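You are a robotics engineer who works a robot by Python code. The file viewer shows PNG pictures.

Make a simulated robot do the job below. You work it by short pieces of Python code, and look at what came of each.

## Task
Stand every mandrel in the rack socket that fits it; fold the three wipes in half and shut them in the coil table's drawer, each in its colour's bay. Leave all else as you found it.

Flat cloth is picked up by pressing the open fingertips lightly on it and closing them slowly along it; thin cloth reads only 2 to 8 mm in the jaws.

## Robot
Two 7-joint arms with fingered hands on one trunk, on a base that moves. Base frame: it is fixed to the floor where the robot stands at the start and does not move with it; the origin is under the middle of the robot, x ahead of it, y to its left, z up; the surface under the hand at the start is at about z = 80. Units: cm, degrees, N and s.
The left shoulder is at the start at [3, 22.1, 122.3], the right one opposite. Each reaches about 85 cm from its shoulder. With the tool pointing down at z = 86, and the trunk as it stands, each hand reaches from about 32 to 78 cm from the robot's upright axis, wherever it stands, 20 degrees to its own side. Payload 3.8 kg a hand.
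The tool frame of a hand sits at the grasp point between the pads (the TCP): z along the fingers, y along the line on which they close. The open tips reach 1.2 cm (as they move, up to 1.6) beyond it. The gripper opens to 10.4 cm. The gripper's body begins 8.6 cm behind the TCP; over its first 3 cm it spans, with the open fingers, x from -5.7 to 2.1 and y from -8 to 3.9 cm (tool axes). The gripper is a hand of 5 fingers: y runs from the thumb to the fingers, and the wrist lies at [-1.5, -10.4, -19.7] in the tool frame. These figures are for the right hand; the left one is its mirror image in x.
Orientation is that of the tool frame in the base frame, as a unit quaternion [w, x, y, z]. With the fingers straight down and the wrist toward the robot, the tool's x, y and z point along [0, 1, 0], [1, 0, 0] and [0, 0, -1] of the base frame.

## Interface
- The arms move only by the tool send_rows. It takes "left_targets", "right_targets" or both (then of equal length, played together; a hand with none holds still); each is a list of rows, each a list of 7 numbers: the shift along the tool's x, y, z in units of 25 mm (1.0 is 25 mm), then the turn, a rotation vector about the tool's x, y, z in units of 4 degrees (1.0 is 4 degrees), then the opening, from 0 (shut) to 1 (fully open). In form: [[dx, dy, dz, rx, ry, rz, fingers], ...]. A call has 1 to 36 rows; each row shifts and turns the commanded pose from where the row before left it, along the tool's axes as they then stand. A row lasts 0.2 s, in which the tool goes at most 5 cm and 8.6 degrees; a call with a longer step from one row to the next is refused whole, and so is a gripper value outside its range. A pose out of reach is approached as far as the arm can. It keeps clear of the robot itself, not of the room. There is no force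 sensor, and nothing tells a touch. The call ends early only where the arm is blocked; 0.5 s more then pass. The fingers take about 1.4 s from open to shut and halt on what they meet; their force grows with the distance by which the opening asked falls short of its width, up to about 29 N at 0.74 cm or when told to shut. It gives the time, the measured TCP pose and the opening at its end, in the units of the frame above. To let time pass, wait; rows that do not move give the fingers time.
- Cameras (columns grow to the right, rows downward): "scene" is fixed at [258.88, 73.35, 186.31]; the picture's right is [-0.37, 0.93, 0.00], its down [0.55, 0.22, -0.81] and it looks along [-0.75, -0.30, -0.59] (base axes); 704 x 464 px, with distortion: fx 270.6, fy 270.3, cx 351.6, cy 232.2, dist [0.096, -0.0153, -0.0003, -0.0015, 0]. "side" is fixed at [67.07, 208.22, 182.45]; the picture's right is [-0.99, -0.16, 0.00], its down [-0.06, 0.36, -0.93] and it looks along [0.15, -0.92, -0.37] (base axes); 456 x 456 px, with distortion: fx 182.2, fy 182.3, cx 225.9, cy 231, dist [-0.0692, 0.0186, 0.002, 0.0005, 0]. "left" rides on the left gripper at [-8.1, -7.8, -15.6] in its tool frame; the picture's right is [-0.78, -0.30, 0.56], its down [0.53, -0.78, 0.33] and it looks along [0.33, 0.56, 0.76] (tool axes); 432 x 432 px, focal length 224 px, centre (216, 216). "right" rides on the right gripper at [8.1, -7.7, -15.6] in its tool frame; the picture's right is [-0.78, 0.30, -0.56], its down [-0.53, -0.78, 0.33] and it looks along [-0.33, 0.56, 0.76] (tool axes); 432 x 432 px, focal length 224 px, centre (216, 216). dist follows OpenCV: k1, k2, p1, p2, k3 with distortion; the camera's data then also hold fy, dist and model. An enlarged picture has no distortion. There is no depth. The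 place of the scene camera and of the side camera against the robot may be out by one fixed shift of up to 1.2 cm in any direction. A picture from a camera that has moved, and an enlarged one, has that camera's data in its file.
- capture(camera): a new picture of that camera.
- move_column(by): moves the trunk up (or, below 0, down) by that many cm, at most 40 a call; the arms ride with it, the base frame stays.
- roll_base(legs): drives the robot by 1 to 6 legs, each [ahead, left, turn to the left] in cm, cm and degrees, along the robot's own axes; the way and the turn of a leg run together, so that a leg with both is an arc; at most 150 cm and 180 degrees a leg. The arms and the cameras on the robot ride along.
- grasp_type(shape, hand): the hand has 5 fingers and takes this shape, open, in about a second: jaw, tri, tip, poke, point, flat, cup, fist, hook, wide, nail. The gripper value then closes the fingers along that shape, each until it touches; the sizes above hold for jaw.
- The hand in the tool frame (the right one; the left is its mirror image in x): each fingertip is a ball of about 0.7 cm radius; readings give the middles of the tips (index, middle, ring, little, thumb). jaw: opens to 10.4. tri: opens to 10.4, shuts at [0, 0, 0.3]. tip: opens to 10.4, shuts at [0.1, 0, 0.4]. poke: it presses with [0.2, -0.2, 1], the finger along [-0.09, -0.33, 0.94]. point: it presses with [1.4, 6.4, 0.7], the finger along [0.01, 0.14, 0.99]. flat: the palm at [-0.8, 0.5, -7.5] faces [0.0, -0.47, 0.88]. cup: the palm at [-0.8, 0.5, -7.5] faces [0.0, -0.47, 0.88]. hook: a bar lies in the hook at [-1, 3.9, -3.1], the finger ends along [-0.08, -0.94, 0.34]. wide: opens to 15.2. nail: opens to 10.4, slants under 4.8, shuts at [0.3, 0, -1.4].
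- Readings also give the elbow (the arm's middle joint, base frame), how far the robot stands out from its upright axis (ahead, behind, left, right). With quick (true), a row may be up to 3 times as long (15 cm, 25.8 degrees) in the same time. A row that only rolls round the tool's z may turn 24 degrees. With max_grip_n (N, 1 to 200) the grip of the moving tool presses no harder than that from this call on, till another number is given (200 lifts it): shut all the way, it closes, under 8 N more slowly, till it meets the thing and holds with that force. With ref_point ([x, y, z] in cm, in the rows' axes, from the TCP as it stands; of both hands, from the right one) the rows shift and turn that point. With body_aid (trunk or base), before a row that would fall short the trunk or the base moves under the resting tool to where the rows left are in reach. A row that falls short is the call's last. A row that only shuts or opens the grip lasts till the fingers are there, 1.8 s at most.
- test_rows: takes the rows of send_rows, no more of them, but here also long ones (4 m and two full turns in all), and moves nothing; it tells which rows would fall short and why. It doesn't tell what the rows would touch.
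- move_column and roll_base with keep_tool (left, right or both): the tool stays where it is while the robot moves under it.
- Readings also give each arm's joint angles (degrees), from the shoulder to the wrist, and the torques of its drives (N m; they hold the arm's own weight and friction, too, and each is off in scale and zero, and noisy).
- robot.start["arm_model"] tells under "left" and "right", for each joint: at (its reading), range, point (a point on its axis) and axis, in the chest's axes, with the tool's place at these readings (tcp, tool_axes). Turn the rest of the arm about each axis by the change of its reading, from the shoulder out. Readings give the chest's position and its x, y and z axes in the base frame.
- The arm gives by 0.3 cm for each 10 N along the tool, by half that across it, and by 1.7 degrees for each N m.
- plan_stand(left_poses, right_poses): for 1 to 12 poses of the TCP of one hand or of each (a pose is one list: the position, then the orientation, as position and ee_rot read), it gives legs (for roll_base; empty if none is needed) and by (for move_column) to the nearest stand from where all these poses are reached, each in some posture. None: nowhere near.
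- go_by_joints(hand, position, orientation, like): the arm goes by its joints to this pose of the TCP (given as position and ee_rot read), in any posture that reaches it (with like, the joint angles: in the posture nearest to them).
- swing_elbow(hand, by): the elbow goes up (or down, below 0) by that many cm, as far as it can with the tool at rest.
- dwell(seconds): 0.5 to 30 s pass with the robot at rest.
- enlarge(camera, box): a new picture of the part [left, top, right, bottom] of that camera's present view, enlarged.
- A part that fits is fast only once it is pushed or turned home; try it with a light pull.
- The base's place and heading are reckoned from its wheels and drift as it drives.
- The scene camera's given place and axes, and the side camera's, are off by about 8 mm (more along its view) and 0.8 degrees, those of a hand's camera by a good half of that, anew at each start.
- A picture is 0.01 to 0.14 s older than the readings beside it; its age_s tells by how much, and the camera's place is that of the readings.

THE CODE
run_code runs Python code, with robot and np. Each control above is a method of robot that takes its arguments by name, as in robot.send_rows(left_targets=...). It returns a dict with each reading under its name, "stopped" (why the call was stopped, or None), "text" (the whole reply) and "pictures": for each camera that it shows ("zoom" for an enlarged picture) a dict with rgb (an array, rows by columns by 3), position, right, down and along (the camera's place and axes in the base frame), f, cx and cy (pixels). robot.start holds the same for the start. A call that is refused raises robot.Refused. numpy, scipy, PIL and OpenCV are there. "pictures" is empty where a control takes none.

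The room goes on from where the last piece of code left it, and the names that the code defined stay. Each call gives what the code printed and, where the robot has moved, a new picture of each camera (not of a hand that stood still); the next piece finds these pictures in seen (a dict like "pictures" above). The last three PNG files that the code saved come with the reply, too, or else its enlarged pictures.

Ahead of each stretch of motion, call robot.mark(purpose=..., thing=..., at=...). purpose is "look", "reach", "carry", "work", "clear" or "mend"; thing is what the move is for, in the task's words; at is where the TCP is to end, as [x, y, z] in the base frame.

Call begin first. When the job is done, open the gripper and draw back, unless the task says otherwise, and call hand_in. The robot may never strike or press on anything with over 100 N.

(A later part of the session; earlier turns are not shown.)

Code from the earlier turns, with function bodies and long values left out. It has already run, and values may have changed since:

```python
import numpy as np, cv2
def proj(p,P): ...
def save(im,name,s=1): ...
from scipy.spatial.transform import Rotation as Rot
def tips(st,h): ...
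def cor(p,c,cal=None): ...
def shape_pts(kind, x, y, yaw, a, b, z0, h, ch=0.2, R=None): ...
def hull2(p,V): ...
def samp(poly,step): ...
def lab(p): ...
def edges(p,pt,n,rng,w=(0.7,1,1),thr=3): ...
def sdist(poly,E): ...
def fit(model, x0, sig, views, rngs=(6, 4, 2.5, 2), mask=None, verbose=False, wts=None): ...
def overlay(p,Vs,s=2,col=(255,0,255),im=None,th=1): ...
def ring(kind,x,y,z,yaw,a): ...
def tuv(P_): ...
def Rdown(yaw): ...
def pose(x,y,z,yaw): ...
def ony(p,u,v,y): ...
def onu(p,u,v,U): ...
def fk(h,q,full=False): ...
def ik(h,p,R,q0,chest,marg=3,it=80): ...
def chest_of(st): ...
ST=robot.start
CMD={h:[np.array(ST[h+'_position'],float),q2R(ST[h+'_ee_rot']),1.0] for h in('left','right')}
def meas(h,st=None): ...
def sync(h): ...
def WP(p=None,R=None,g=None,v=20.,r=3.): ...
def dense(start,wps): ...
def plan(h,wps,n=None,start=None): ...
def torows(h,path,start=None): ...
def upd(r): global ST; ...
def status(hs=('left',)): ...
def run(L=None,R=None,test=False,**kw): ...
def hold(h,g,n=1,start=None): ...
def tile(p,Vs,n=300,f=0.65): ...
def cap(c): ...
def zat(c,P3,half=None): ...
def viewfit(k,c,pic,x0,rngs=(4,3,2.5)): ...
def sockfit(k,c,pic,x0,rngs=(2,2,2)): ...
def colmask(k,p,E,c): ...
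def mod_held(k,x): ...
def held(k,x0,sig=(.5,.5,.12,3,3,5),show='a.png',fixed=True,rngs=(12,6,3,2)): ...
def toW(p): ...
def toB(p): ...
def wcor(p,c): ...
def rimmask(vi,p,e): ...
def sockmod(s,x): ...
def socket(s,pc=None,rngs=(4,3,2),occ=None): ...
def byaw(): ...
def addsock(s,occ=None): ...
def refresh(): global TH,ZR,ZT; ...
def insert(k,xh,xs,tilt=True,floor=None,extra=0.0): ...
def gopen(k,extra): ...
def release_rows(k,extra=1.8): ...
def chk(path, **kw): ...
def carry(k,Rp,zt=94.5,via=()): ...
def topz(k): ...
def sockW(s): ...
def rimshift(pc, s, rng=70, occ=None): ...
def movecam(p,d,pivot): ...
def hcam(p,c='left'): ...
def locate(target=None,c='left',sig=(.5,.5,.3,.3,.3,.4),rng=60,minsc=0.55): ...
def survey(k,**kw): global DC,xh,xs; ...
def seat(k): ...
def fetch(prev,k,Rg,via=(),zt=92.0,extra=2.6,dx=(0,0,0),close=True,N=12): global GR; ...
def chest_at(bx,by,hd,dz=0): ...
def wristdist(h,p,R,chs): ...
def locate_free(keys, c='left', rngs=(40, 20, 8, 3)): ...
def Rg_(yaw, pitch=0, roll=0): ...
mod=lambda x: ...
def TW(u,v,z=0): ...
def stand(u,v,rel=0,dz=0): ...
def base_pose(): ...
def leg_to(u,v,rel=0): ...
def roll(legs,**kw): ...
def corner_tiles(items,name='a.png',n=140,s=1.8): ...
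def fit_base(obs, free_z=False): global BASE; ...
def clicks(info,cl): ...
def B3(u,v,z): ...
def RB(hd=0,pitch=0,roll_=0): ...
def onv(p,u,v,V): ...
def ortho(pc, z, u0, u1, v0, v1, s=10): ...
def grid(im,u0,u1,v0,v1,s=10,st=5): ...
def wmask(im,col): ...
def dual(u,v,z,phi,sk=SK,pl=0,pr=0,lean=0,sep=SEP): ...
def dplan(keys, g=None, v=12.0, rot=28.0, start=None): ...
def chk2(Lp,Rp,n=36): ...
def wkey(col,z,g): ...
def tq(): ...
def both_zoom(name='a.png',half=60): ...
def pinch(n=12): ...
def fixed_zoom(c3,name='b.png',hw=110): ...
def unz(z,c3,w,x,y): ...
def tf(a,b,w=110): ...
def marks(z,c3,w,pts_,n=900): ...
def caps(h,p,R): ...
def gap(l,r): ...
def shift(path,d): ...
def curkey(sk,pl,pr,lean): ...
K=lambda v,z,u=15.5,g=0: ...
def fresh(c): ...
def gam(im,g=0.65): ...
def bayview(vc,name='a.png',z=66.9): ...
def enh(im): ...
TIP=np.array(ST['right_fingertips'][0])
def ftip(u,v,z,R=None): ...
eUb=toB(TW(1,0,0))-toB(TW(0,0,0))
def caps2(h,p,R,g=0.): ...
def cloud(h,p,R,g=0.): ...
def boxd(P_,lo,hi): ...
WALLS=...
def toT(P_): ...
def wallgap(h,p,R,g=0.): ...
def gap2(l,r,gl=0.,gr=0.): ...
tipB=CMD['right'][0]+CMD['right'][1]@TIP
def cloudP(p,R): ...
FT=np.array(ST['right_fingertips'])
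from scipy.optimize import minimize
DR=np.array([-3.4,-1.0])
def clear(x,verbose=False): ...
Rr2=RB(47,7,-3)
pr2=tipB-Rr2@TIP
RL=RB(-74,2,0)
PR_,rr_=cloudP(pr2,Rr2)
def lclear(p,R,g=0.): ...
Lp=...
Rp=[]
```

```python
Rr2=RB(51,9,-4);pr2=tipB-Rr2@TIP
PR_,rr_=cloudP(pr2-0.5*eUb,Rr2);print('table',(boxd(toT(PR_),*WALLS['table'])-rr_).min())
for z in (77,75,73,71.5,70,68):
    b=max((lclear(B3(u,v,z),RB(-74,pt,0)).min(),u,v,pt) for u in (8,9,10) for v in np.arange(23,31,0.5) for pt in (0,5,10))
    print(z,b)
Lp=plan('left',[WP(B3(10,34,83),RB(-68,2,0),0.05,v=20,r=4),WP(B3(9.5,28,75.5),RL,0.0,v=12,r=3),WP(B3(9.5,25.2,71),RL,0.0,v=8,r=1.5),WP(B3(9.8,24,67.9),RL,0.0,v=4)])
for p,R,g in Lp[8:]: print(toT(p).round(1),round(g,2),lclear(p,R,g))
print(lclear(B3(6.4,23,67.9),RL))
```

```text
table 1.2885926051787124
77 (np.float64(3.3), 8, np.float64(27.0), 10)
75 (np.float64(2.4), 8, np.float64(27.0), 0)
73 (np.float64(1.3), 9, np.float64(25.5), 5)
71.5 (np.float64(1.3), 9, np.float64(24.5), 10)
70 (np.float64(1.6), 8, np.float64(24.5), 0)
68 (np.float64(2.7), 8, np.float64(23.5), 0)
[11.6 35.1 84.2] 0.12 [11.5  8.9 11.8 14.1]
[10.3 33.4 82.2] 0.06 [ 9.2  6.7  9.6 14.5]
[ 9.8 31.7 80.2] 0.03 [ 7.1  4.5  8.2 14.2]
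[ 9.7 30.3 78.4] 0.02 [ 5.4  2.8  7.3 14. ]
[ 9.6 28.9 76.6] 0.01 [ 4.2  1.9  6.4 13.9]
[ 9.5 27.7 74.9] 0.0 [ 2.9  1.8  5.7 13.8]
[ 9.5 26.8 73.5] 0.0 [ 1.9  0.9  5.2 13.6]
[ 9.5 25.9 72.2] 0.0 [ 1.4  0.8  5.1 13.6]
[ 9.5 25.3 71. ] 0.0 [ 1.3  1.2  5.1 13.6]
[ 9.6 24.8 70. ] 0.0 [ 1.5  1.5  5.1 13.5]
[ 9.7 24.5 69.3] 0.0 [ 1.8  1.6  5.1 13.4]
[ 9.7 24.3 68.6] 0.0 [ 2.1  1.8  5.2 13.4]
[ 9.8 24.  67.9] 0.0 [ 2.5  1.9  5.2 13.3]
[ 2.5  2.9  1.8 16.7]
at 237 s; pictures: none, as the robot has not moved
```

```python
Lp=plan('left',[WP(B3(10,34,83),RB(-68,2,0),0.05,v=20,r=4),WP(B3(9.3,27.6,75.5),RL,0.0,v=12,r=3),WP(B3(9.3,24.9,71),RL,0.0,v=8,r=1.5),WP(B3(9.8,23.8,68.0),RL,0.0,v=4)])
Rp=[]
for t in np.linspace(0,1,9)[1:]:
    s_=t*t*(3-2*t);R=RB(35+16*s_,8+s_,10-14*s_);Rp.append((tipB-R@TIP,R,1.0))
if chk2(Lp,Rp):
    robot.mark(purpose='mend',thing='blue wipe',at=[float(x) for x in Lp[-1][0]])
    run(Lp,Rp)
    status(('left','right'));print(tq())
    print('R tip',toT(meas('right')[0]+meas('right')[1]@TIP),'L',toT(meas('left')[0]))
    c3=TW(27,27,67)
    zr=zat('right',toB(c3),45)
    save(np.hstack([gam(zat('left',meas('left')[0],70)['rgb']),gam(zr['rgb'])]),'b.png',1.8)
    bayview(21,'a.png')
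```

```text
left p [ 4.13 24.97 68.36] err [-0.   -0.34  0.36] rot err [-0.21 -0.13 -0.14] w 0.0 q [64.7, 48.6, -117.4, 99.5, 69.0, -9.6, -17.8]
right p [17.71 27.24 66.28] err [-0.32 -0.23  0.33] rot err [ 0.42 -0.12 -0.18] w 9.58 q [38.6, 10.4, -72.3, 59.0, 50.2, -20.8, -7.9]
t 241.2 stopped None base [-25.75, 7.87, 13.0] chest [-26.84, 7.85, 122.47]
(array([ 8.85,  2.19,  4.52,  0.3 , -0.03,  0.66,  0.  ]), array([12.66, -1.84,  5.19,  4.1 , -0.2 ,  0.19, -0.18]))
R tip [26.42 28.38 67.58] L [ 9.72 23.46 68.36]
at 241 s; pictures: scene, right, left, side, b.png, a.png
```

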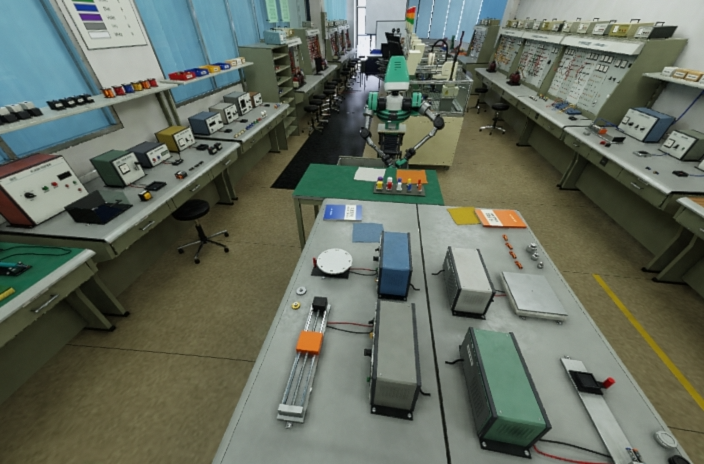

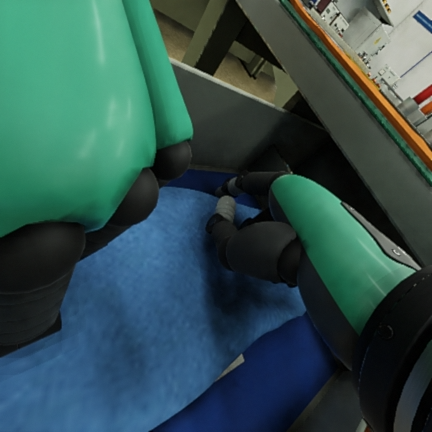

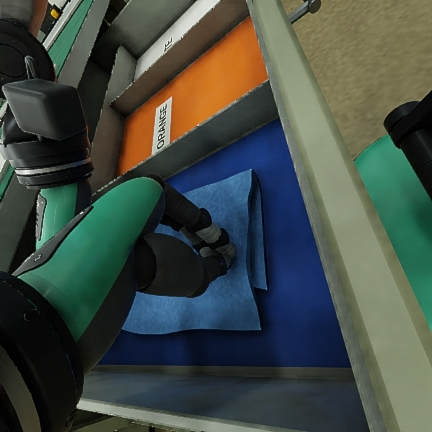

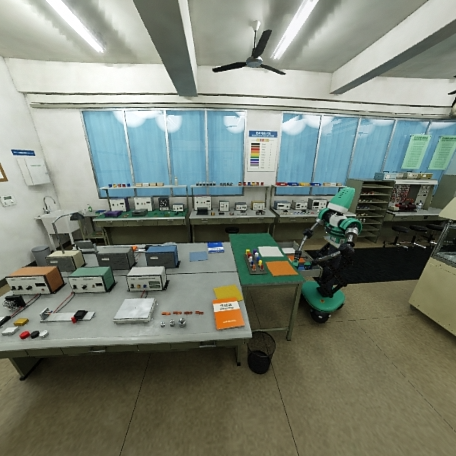

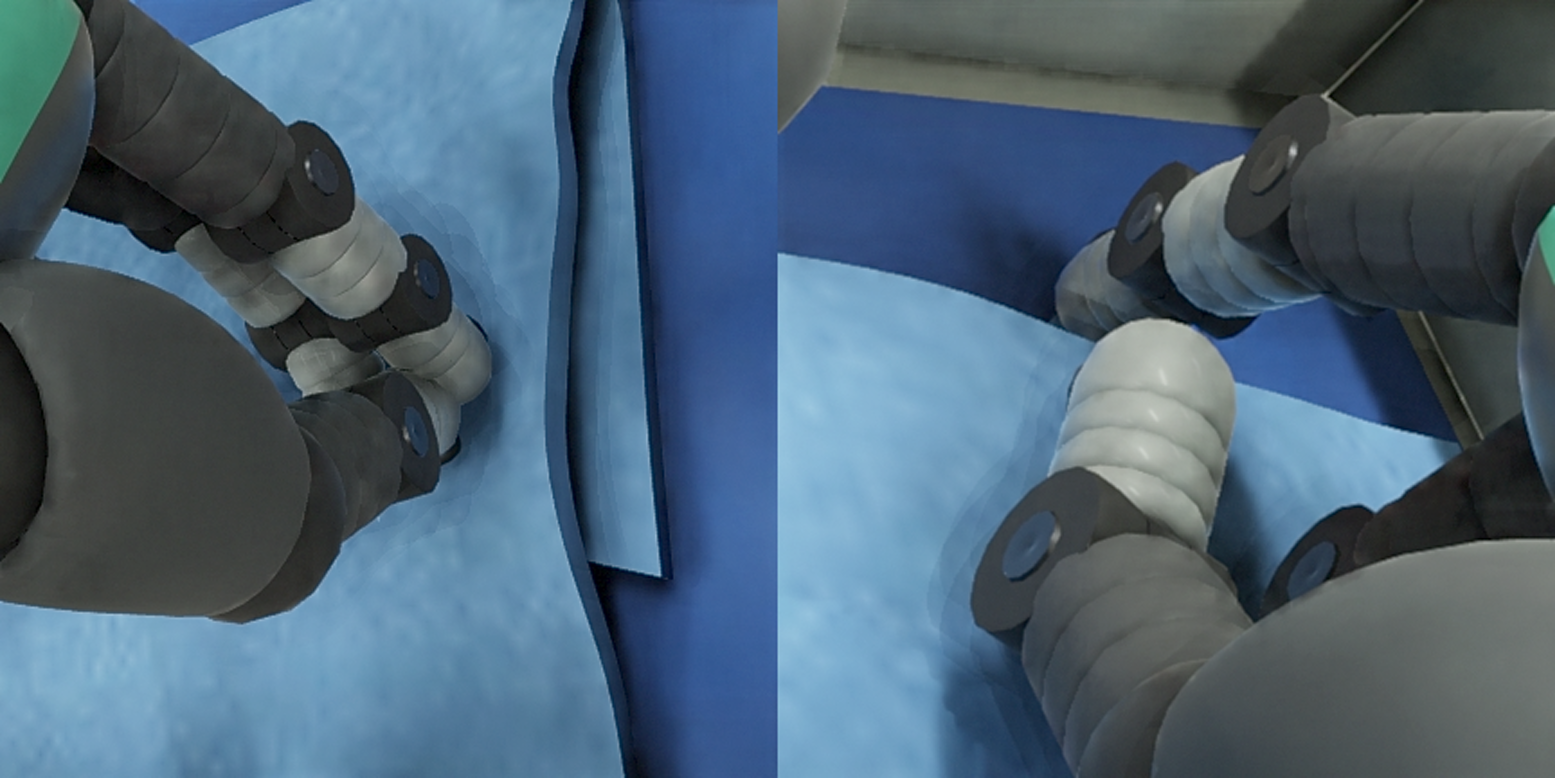

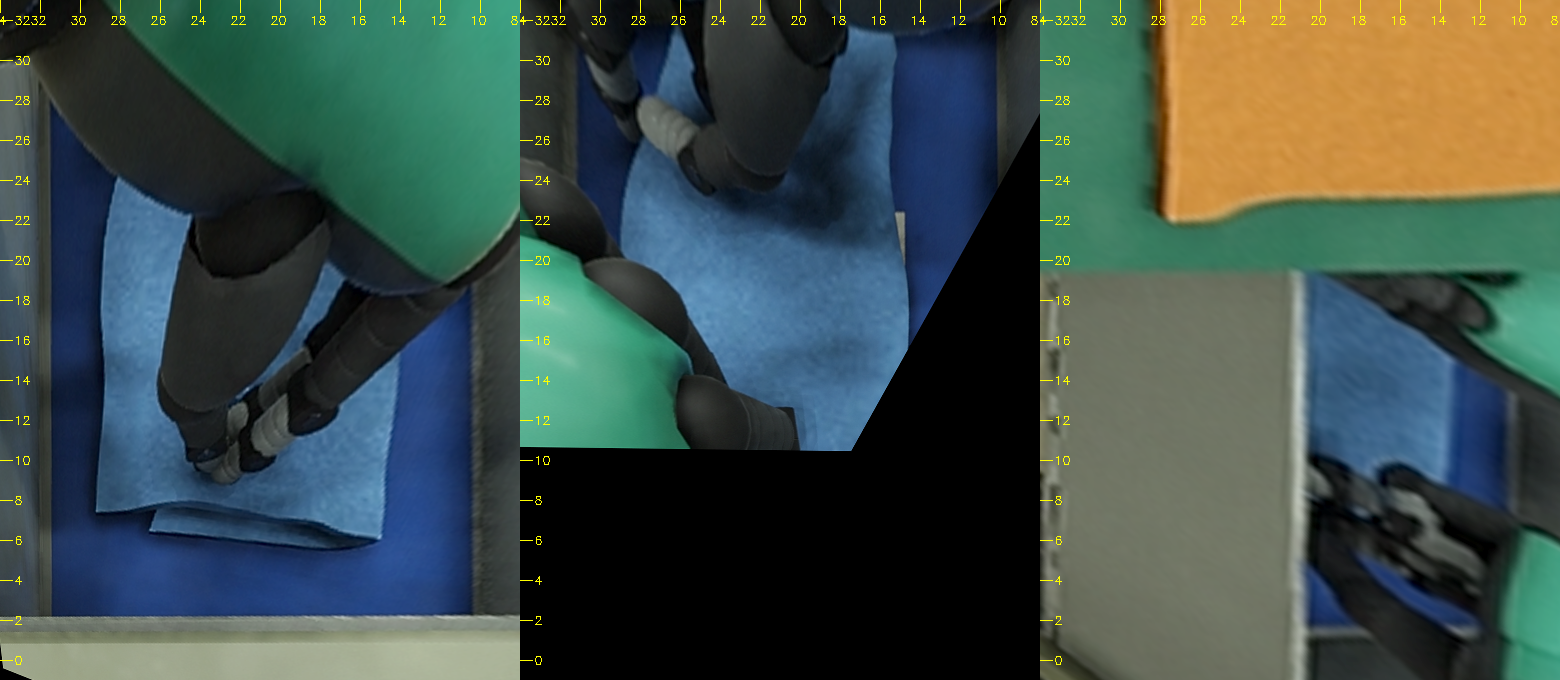

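```python
tgt=B3(6.4,23.2,68.05)
robot.mark(purpose='mend',thing='blue wipe',at=[float(x) for x in tgt])
run(plan('left',[WP(tgt,RL,0.,v=3.)]))
status(('left','right'));print(tq())
print('R tip',toT(meas('right')[0]+meas('right')[1]@TIP),'L',toT(meas('left')[0]))
zr=zat('right',toB(c3),45)
save(np.hstack([gam(zat('left',meas('left')[0],70)['rgb']),gam(zr['rgb'])]),'b.png',1.8)
bayview(21,'a.png')
```

```text
left p [ 0.95 23.71 68.26] err [-0.01 -0.25  0.21] rot err [-0.21 -0.13 -0.14] w 0.0 q [53.8, 52.8, -107.3, 104.7, 52.7, -14.4, -8.8]
right p [17.76 27.22 66.28] err [-0.27 -0.25  0.33] rot err [ 0.42 -0.12 -0.18] w 9.58 q [38.5, 10.5, -72.3, 59.0, 50.2, -20.8, -7.9]
t 242.8 stopped None base [-25.75, 7.87, 12.9] chest [-26.8, 7.86, 122.46]
(array([ 7.57,  3.56,  3.3 ,  1.88,  0.18,  0.57, -0.04]), array([11.59, -2.03,  5.62,  4.37, -0.13,  0.23, -0.19]))
R tip [26.46 28.35 67.58] L [ 6.34 22.96 68.26]
at 243 s; pictures: scene, left, side, b.png, a.png
```

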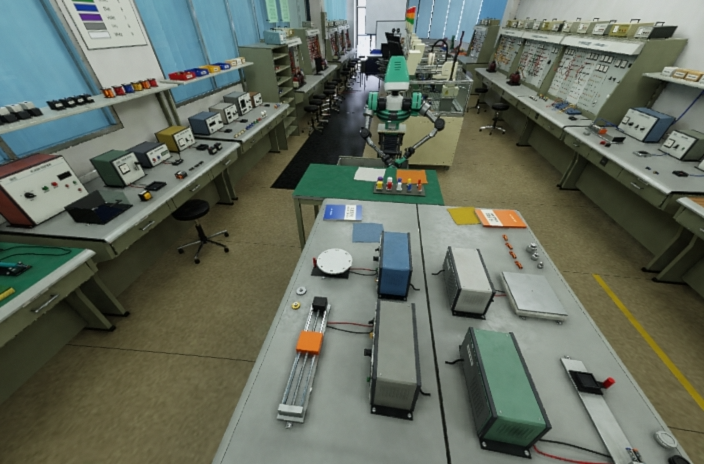

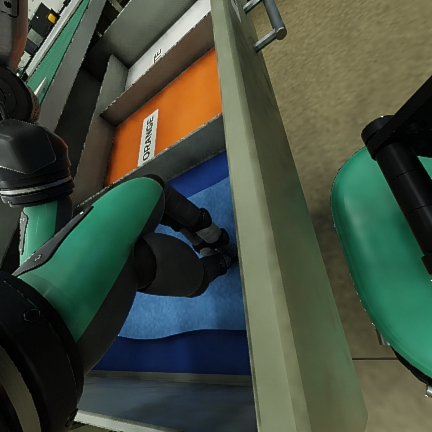

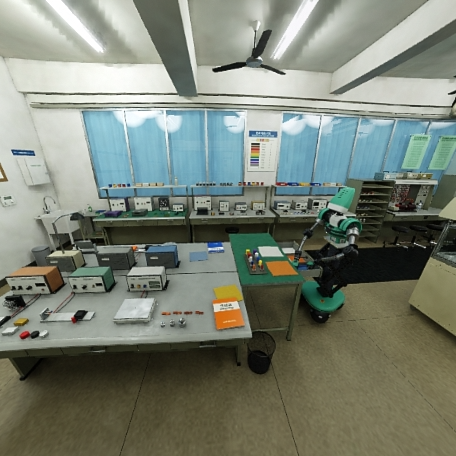

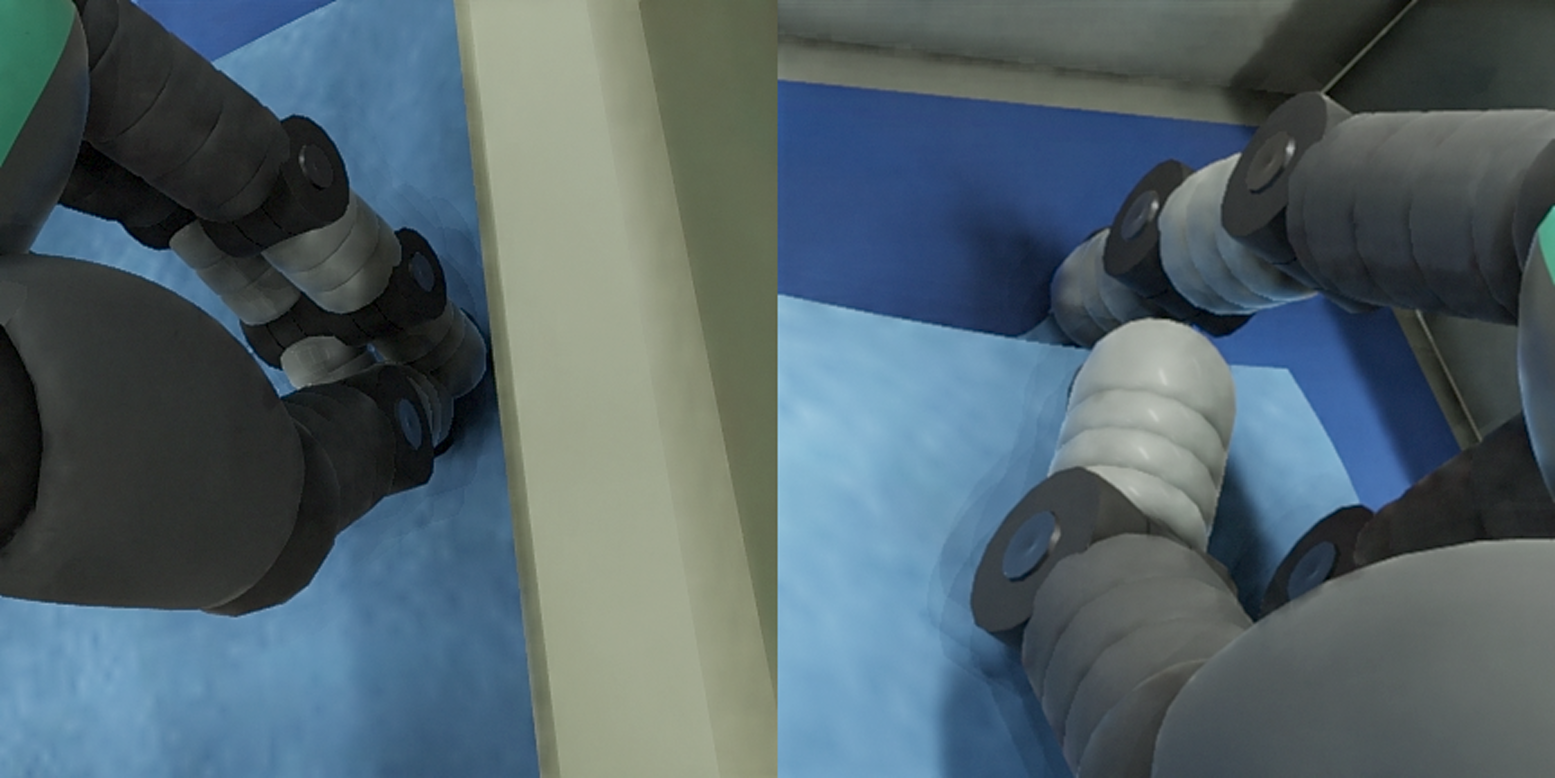

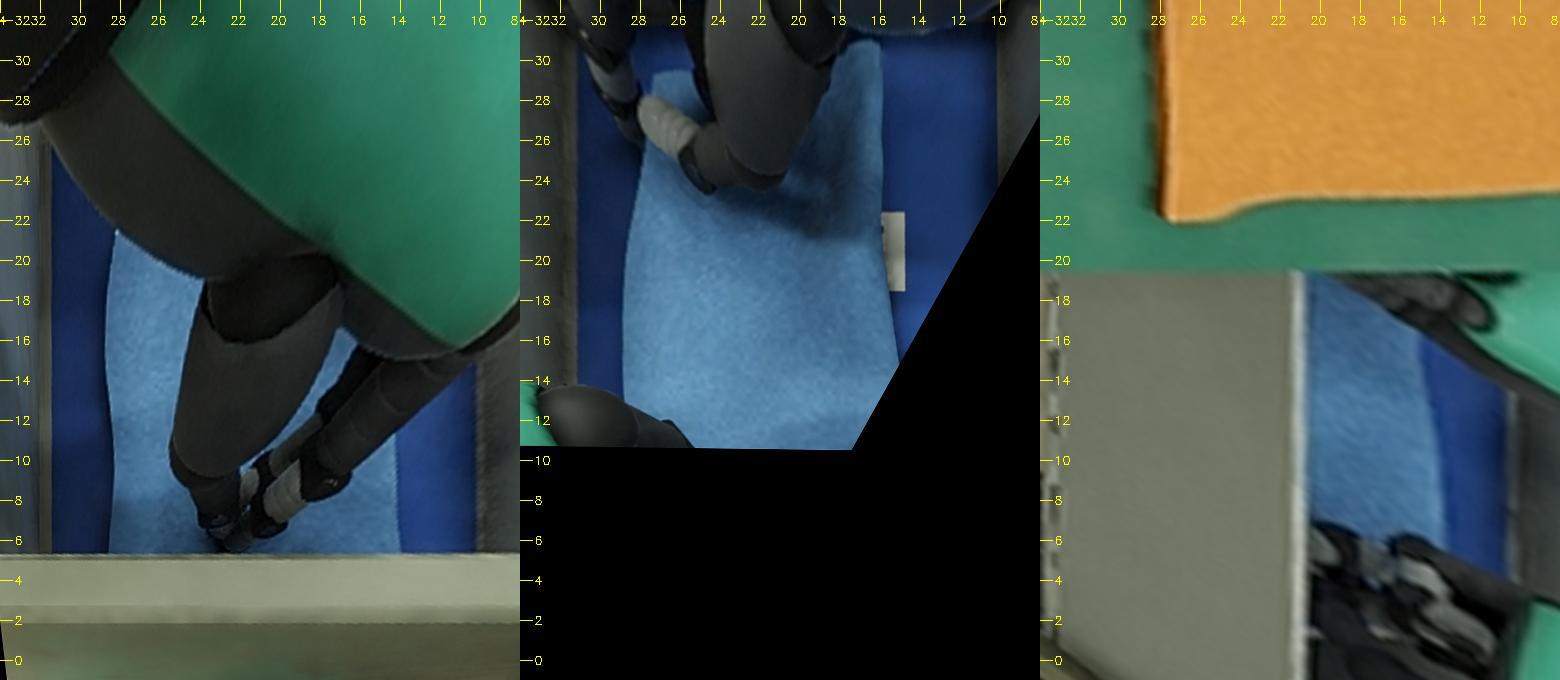

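```python
tip2=tipB+1.5*eUb
R2=RB(45,9,2);PR_,rr_=cloudP(tip2-R2@TIP-0.5*eUb,R2);print('table',(boxd(toT(PR_),*WALLS['table'])-rr_).min(),lclear(*meas('left')))
Rp=[]
for t in np.linspace(0,1,6)[1:]:
    s_=t*t*(3-2*t);R=RB(51-6*s_,9,-4+6*s_);Rp.append((tipB+1.5*s_*eUb-R@TIP,R,1.0))
if (boxd(toT(PR_),*WALLS['table'])-rr_).min()>0.5 and lclear(*meas('left'))[0]>0.8:
    robot.mark(purpose='mend',thing='blue wipe',at=[float(x) for x in Rp[-1][0]])
    run(None,Rp)
    status(('left','right'));print(tq())
    print('R tip',toT(meas('right')[0]+meas('right')[1]@TIP),'L',toT(meas('left')[0]))
    zr=zat('right',toB(c3),45)
    save(gam(zr['rgb']),'b.png',1.8)
    bayview(21,'a.png')
```

```text
table 0.7894564898271148 [-0.1  3.   1.8 16.8]
at 243 s; pictures: none, as the robot has not moved
```

```python
o=[]
for hd in range(44,57,2):
    for pt in (7,9,11,13):
        for ro in range(-8,8,2):
            R2=RB(hd,pt,ro);PR_,rr_=cloudP(tipB+0.9*eUb-R2@TIP,R2)
            a=(boxd(toT(PR_),*WALLS['table'])-rr_).min();b=lclear(*meas('left'))[0]
            o.append((round(min(a,b),2),hd,pt,ro,round(a,2),b))
o.sort(reverse=True);print(o[:8])
print([x for x in o if x[2]<=9][:4])
```

```text
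[(np.float64(1.43), 46, 13, -8, np.float64(1.43), np.float64(1.7)), (np.float64(1.34), 44, 11, -8, np.float64(1.34), np.float64(1.7)), (np.float64(1.3), 46, 13, -6, np.float64(1.36), np.float64(1.3)), (np.float64(1.3), 44, 13, -8, np.float64(1.59), np.float64(1.3)), (np.float64(1.29), 48, 13, -8, np.float64(1.29), np.float64(2.2)), (np.float64(1.28), 44, 11, -6, np.float64(1.28), np.float64(1.3)), (np.float64(1.19), 48, 13, -6, np.float64(1.19), np.float64(1.7)), (np.float64(1.18), 46, 11, -8, np.float64(1.18), np.float64(2.0))]
[(np.float64(1.09), 44, 9, -8, np.float64(1.09), np.float64(2.1)), (np.float64(1.03), 44, 9, -6, np.float64(1.03), np.float64(1.6)), (np.float64(1.0), 44, 9, -4, np.float64(1.0), np.float64(1.1)), (np.float64(0.94), 46, 9, -8, np.float64(0.94), np.float64(2.4))]
at 243 s; pictures: none, as the robot has not moved
```

```python
Rp=[]
for t in np.linspace(0,1,6)[1:]:
    s_=t*t*(3-2*t);R=RB(51-7*s_,9,-4-2*s_);Rp.append((tipB+1.5*s_*eUb-R@TIP,R,1.0))
robot.mark(purpose='mend',thing='blue wipe',at=[float(x) for x in Rp[-1][0]])
run(None,Rp)
status(('left','right'));print(tq())
print('R tip',toT(meas('right')[0]+meas('right')[1]@TIP),'L',toT(meas('left')[0]))
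zr=zat('right',toB(c3),45)
save(gam(zr['rgb']),'b.png',1.8)
bayview(21,'a.png')
```

```text
left p [ 0.94 23.72 68.27] err [-0.02 -0.24  0.22] rot err [-0.19 -0.24 -0.14] w 0.0 q [53.9, 52.8, -107.3, 104.7, 52.8, -14.4, -8.8]
right p [18.26 27.84 66.11] err [-0.47 -0.21  0.2 ] rot err [ 0.57 -0.13 -0.16] w 9.58 q [35.4, 7.9, -66.6, 57.7, 39.7, -21.8, 1.8]
t 244.3 stopped None base [-25.75, 7.87, 12.9] chest [-26.85, 7.82, 122.46]
(array([7.13, 2.79, 3.2 , 1.88, 0.24, 0.57, 0.02]), array([11.04, -1.52,  4.9 ,  4.03, -0.23,  0.26, -0.23]))
R tip [27.77 28.43 67.47] L [ 6.33 22.97 68.27]
at 244 s; pictures: scene, right, side, b.png, a.png
```

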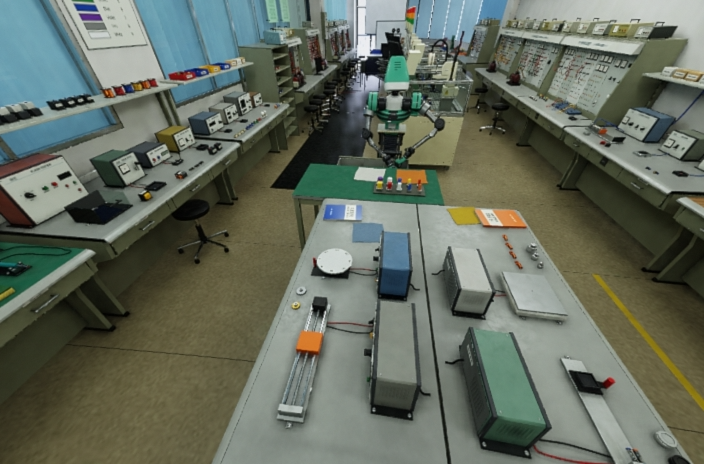

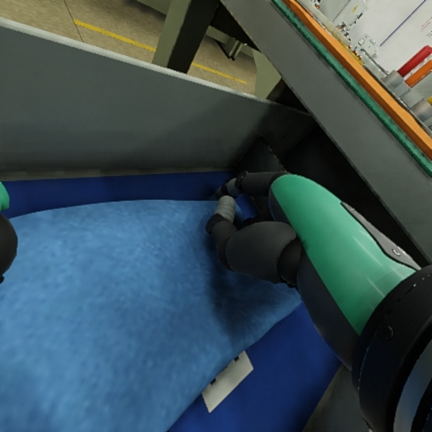

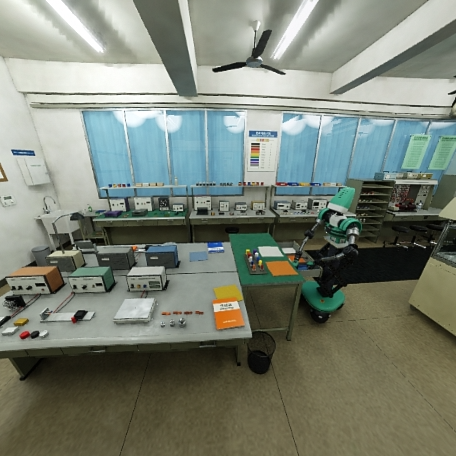

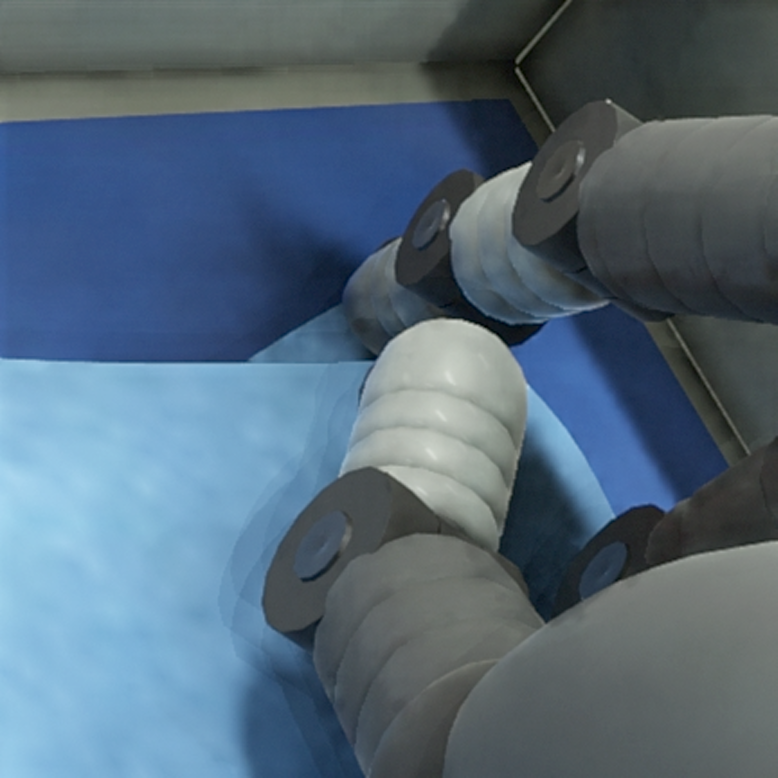

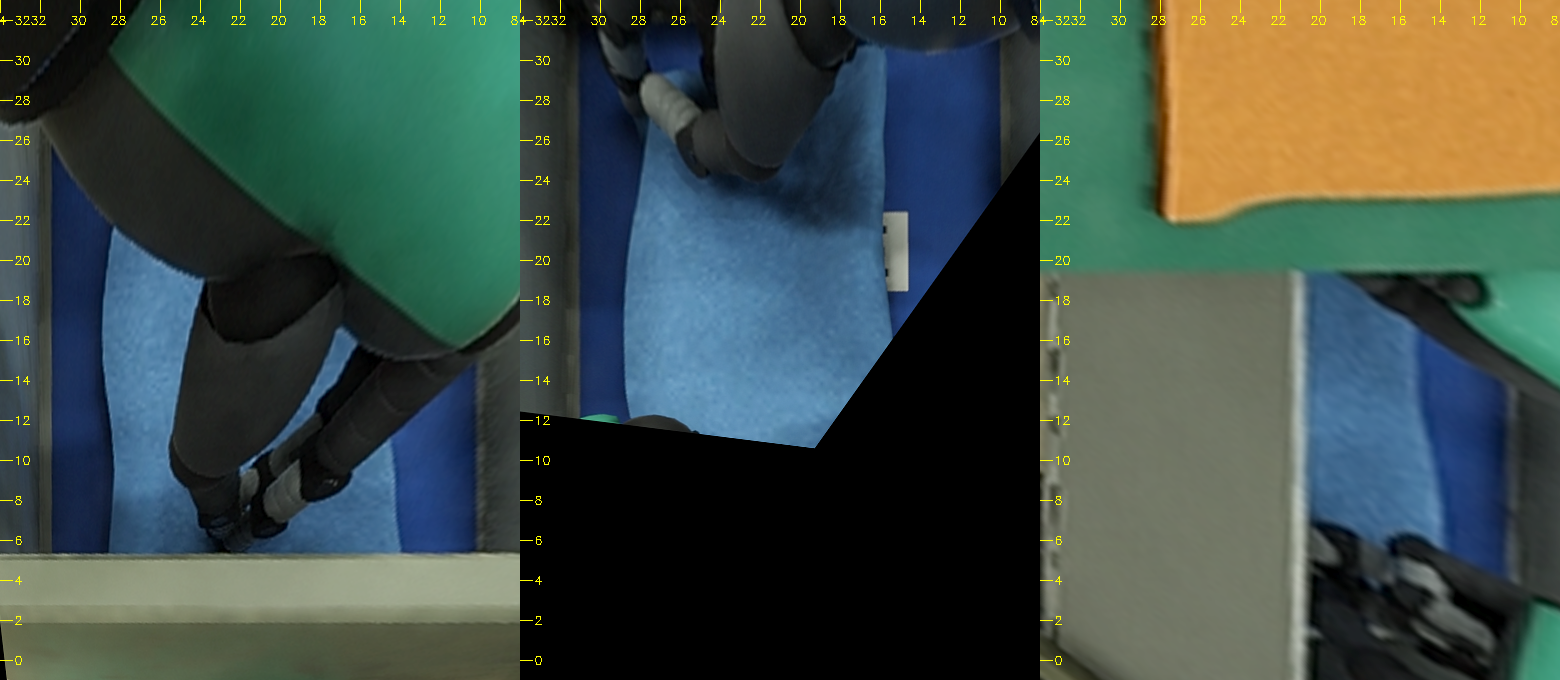

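```python
SEP2=17.0;SK2=6;LN2=-4
for sk,ln in((6,-4),(7,-4),(8,-3),(5,-5)):
    a,b=dual(17,13.6,88,1.7,sk,0,0,ln,SEP2);print(sk,ln,round(gap(a,b),2),round(gap2(a,b,.7,.7),2))
a,b=dual(17,13.6,88,1.7,SK2,0,0,LN2,21)
pR,RR,_=CMD['right'];tR=toT(pR);print(tR)
Lp=plan('left',[WP(B3(6.5,23.6,71.5),RL,0.,v=8,r=1.5),WP(B3(7.5,28,78),RB(-70,2,0),0.,v=14,r=3),WP(B3(13,30,85),RB(-35,0,2),0.4,v=18,r=4),WP(a[0],a[1],0.68,v=18)])
Rp=plan('right',[WP(B3(tR[0]-0.6,tR[1]-0.3,tR[2]+2),RR,1.,v=8,r=1),WP(B3(21,17,74),RB(40,7,-4),1.,v=14,r=3),WP(B3(18,8,84),RB(22,3,-4),1.,v=20,r=4),WP(b[0],b[1],1.0,v=18)],n=len(Lp))
for l,r in zip(Lp,Rp):
    PR_,rr_=cloudP(r[0],r[1]);T=toT(PR_)
    print(toT(l[0]).round(1),toT(r[0]).round(1),lclear(l[0],l[1],l[2]),{k:round(float((boxd(T,*WALLS[k])-rr_).min()),1) for k in('table','d1','left')})
print(chk2(Lp,Rp))
```

```text
6 -4 0.83 0.53
7 -4 1.15 0.85
8 -3 0.89 0.59
5 -5 1.1 0.8
[24.64 23.16 65.91]
[ 6.4 23.3 69.3] [24.4 23.  66.6] [ 1.7  2.8  1.9 16.7] {'table': 0.2, 'd1': 6.8, 'left': 2.5}
[ 6.5 23.6 70.9] [24.1 22.8 67.8] [ 1.5  2.8  2.  16.6] {'table': -0.3, 'd1': 7.6, 'left': 2.8}
[ 6.7 24.7 73.1] [23.4 21.7 69.1] [ 2.1  2.3  2.4 16.3] {'table': -0.1, 'd1': 7.3, 'left': 3.8}
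[ 7.1 26.2 75.3] [22.8 20.4 70.4] [ 3.2  2.8  3.6 16.2] {'table': 0.6, 'd1': 6.6, 'left': 5.2}
[ 7.7 27.7 77.8] [22.1 19.1 71.8] [ 4.6  3.5  5.2 15.8] {'table': 1.3, 'd1': 6.3, 'left': 6.5}
[ 8.7 28.4 79.5] [21.4 17.8 73.2] [ 5.9  4.4  6.6 14.9] {'table': 2.1, 'd1': 6.4, 'left': 7.9}
[ 9.7 28.8 80.8] [20.8 16.3 74.8] [ 7.5  5.4  7.9 14.1] {'table': 3.0, 'd1': 6.6, 'left': 9.6}
[10.7 29.2 82.1] [20.2 14.5 76.8] [ 9.4  6.5  9.2 13.5] {'table': 3.8, 'd1': 7.0, 'left': 11.9}
[11.7 29.5 83.4] [19.6 12.7 78.8] [11.2  7.8 10.5 13.1] {'table': 4.8, 'd1': 8.2, 'left': 14.4}
[12.7 29.6 84.6] [18.9 10.8 80.9] [12.4  9.  11.7 12.9] {'table': 5.3, 'd1': 9.9, 'left': 17.1}
[13.6 29.  85.5] [18.4  9.  82.8] [11.8  9.9 12.6 12.8] {'table': 6.3, 'd1': 11.9, 'left': 19.8}
[14.4 27.8 86.1] [17.9  7.1 84.6] [ 9.9 10.8 13.3 12.7] {'table': 7.4, 'd1': 13.9, 'left': 22.6}
[15.2 26.6 86.7] [17.6  5.5 86. ] [ 8.1 11.8 14.  12.8] {'table': 8.3, 'd1': 15.2, 'left': 25.1}
[15.9 25.3 87.4] [17.5  4.3 87. ] [ 6.2 13.  14.7 12.9] {'table': 9.0, 'd1': 16.2, 'left': 26.9}
[16.5 24.5 87.8] [17.4  3.5 87.7] [ 5.  13.9 15.3 13. ] {'table': 9.5, 'd1': 17.0, 'left': 28.1}
[16.7 24.1 88. ] [17.3  3.1 88. ] [ 4.5 14.3 15.5 13.1] {'table': 9.7, 'd1': 17.3, 'left': 28.7}
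True
at 244 s; pictures: scene, side
```

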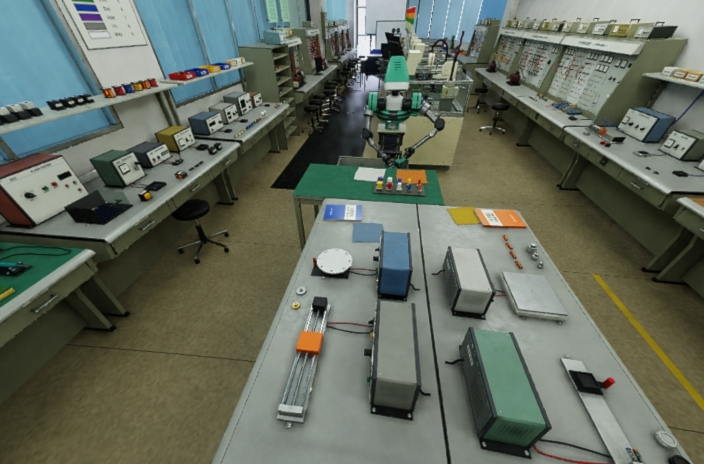

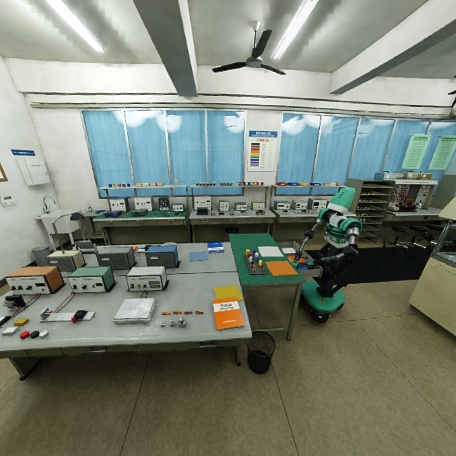

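```python
Rp=plan('right',[WP(B3(tR[0]-0.7,tR[1],tR[2]+1.2),RR,1.,v=8,r=.6),WP(B3(tR[0]-2.4,tR[1]-2,tR[2]+4),RR,1.,v=12,r=1.5),WP(B3(20.5,16,75),RB(40,7,-4),1.,v=14,r=3),WP(B3(18,8,84),RB(22,3,-4),1.,v=20,r=4),WP(b[0],b[1],1.0,v=18)],n=len(Lp))
ok=True
for l,r in list(zip(Lp,Rp))[:7]:
    PR_,rr_=cloudP(r[0],r[1]);T=toT(PR_);c_=lclear(l[0],l[1],l[2]);t_=float((boxd(T,*WALLS['table'])-rr_).min())
    print(toT(r[0]).round(1),c_,round(t_,1));ok&=c_[0]>0.4 and t_>-0.2
if ok:
    robot.mark(purpose='clear',thing='blue wipe',at=[float(x) for x in Rp[-1][0]])
    run(Lp,Rp)
    upd(robot.grasp_type(shape='tri',hand='right'));CMD['right'][2]=1.0
    status(('left','right'))
    bayview(21,'a.png')
    save(np.hstack([gam(zat(c,B3(16,21,67),120)['rgb']) for c in('left','right')]),'b.png',1.8)
```

```text
[24.2 23.2 66.6] [ 1.6  2.8  1.9 16.7] 0.4
[23.5 22.7 67.8] [ 1.5  2.8  2.  16.6] 0.1
[22.8 21.8 69. ] [ 2.1  2.3  2.4 16.3] 0.6
[22.1 20.7 70.3] [ 3.2  2.8  3.6 16.2] 1.2
[21.6 19.3 71.7] [ 4.7  3.5  5.2 15.8] 1.8
[21.2 17.9 73.1] [ 6.1  4.4  6.6 14.9] 2.3
[20.7 16.4 74.6] [ 7.7  5.4  7.9 14.1] 3.0
left p [10.64 27.03 88.19] err [-0.13 -0.13  0.19] rot err [-0.15  0.05 -0.21] w 6.98 q [60.8, 56.5, -85.1, 131.1, 25.8, -71.3, 79.9]
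right p [15.67  6.62 88.  ] err [-0.47 -0.24 -0.  ] rot err [ 0.03  0.01 -0.03] w 9.29 q [16.3, 41.1, -38.3, 130.2, 17.6, -78.9, 47.0]
t 248.9 stopped None base [-25.75, 7.87, 12.9] chest [-26.64, 7.73, 122.44]
at 251 s; pictures: scene, right, left, side, a.png, b.png
```

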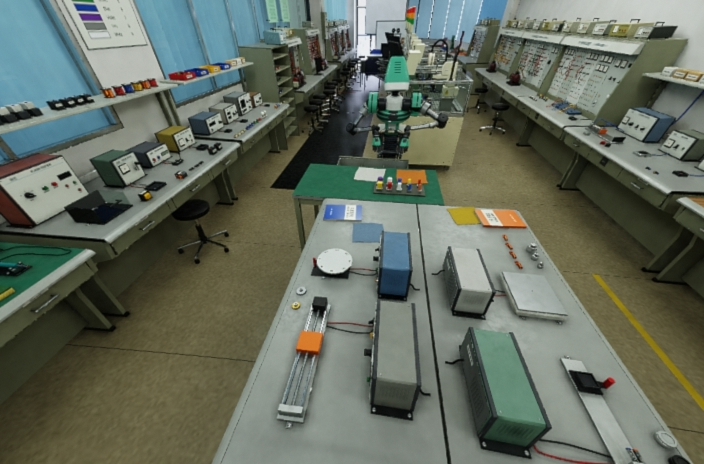

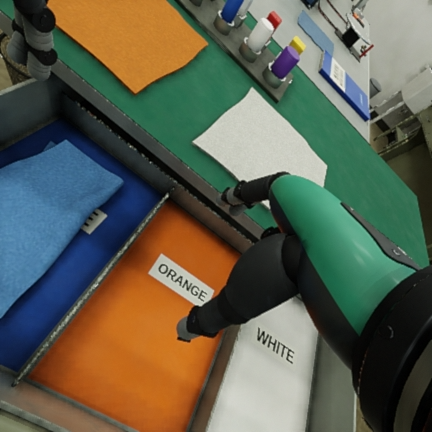

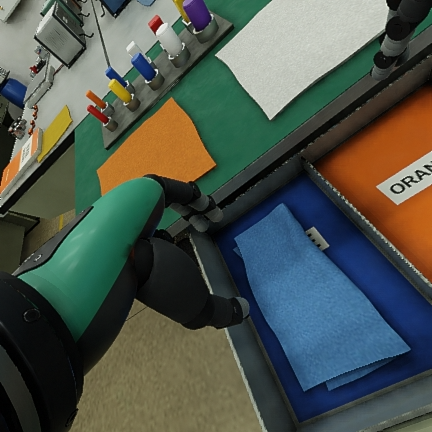

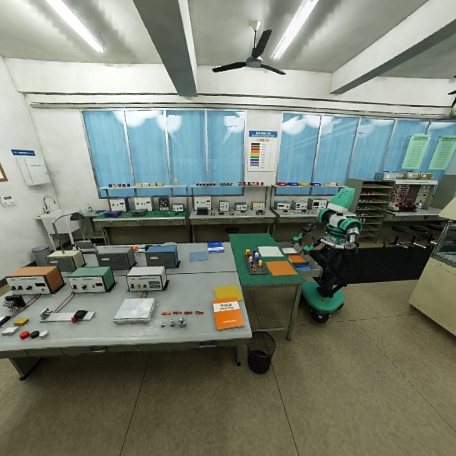

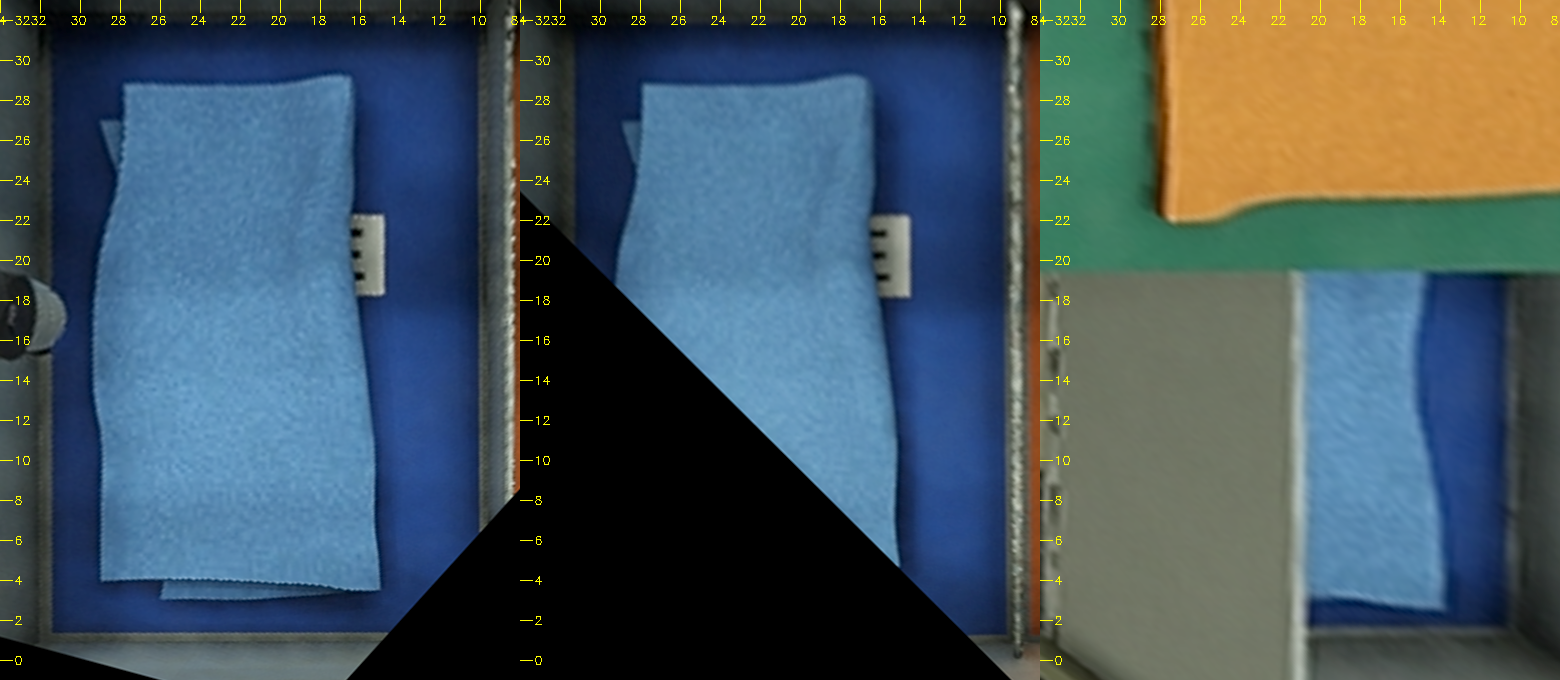

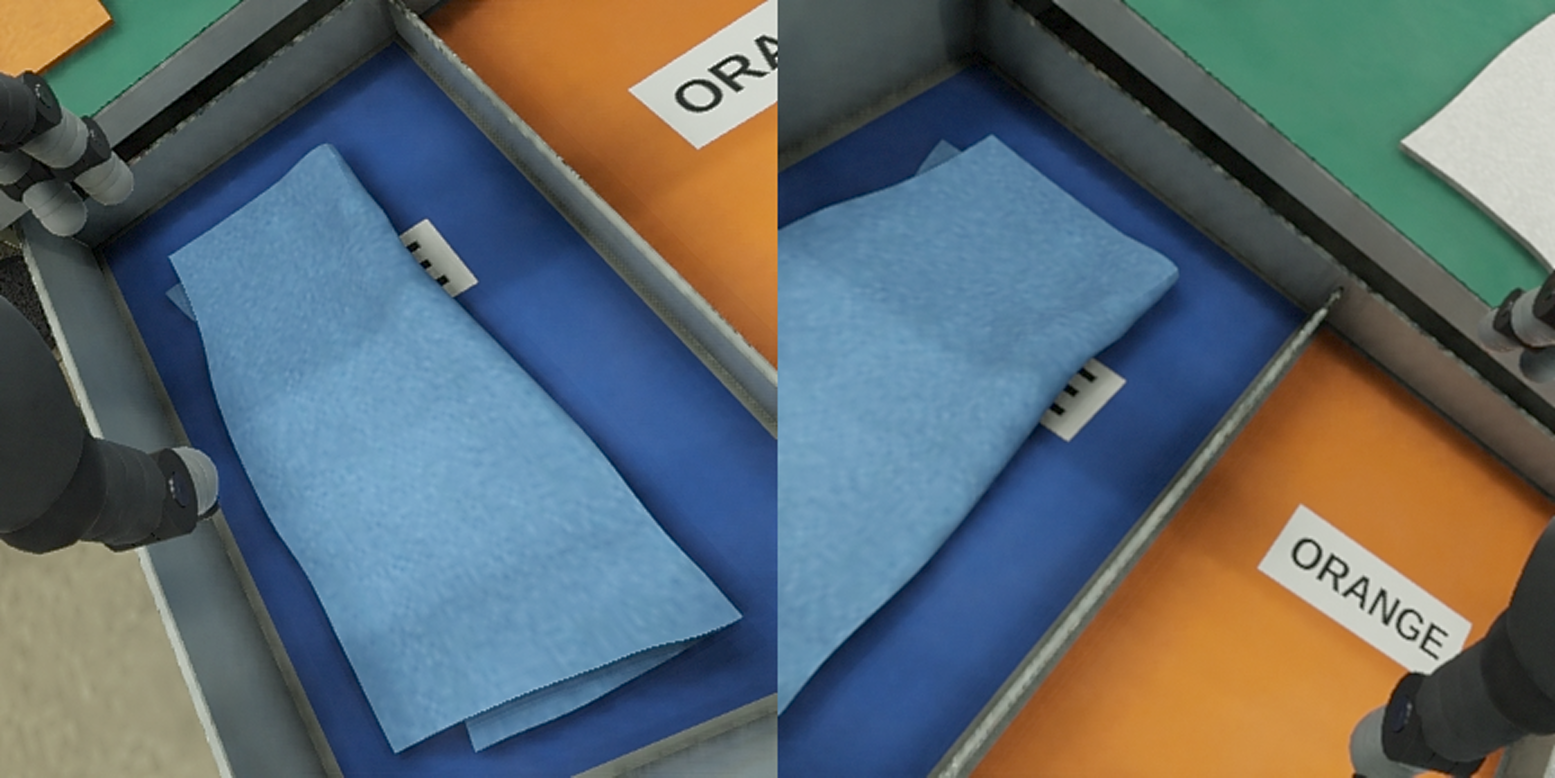

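```python
print(ST['stands out'],ST['trunk travel left (down, up)'])
cc=TW(-18,13.6,70)
zs_=cor(zat('side',cc,45),'side')
im=gam(zs_['rgb'],0.55).copy();im=cv2.resize(im,None,fx=2,fy=2,interpolation=cv2.INTER_CUBIC)
for vv,col in((26.6,(255,255,0)),):
    for u in(-23.3,-18.3,-13.3,-8.3,-3.3):
        for z in(60,70,80):
            x,y=proj(zs_,TW(u,vv,z))[0]*2;cv2.circle(im,(int(x),int(y)),3,col,-1)
save(im,'a.png')
zc_=cor(zat('scene',TW(-18,13.6,85),45),'scene');save(gam(zc_['rgb'],0.55),'b.png',1.5)
```

```text
[47.8, 37.5, 50.9, 47.2] [-29.6, 16.0]
at 254 s; pictures: a.png, b.png
```

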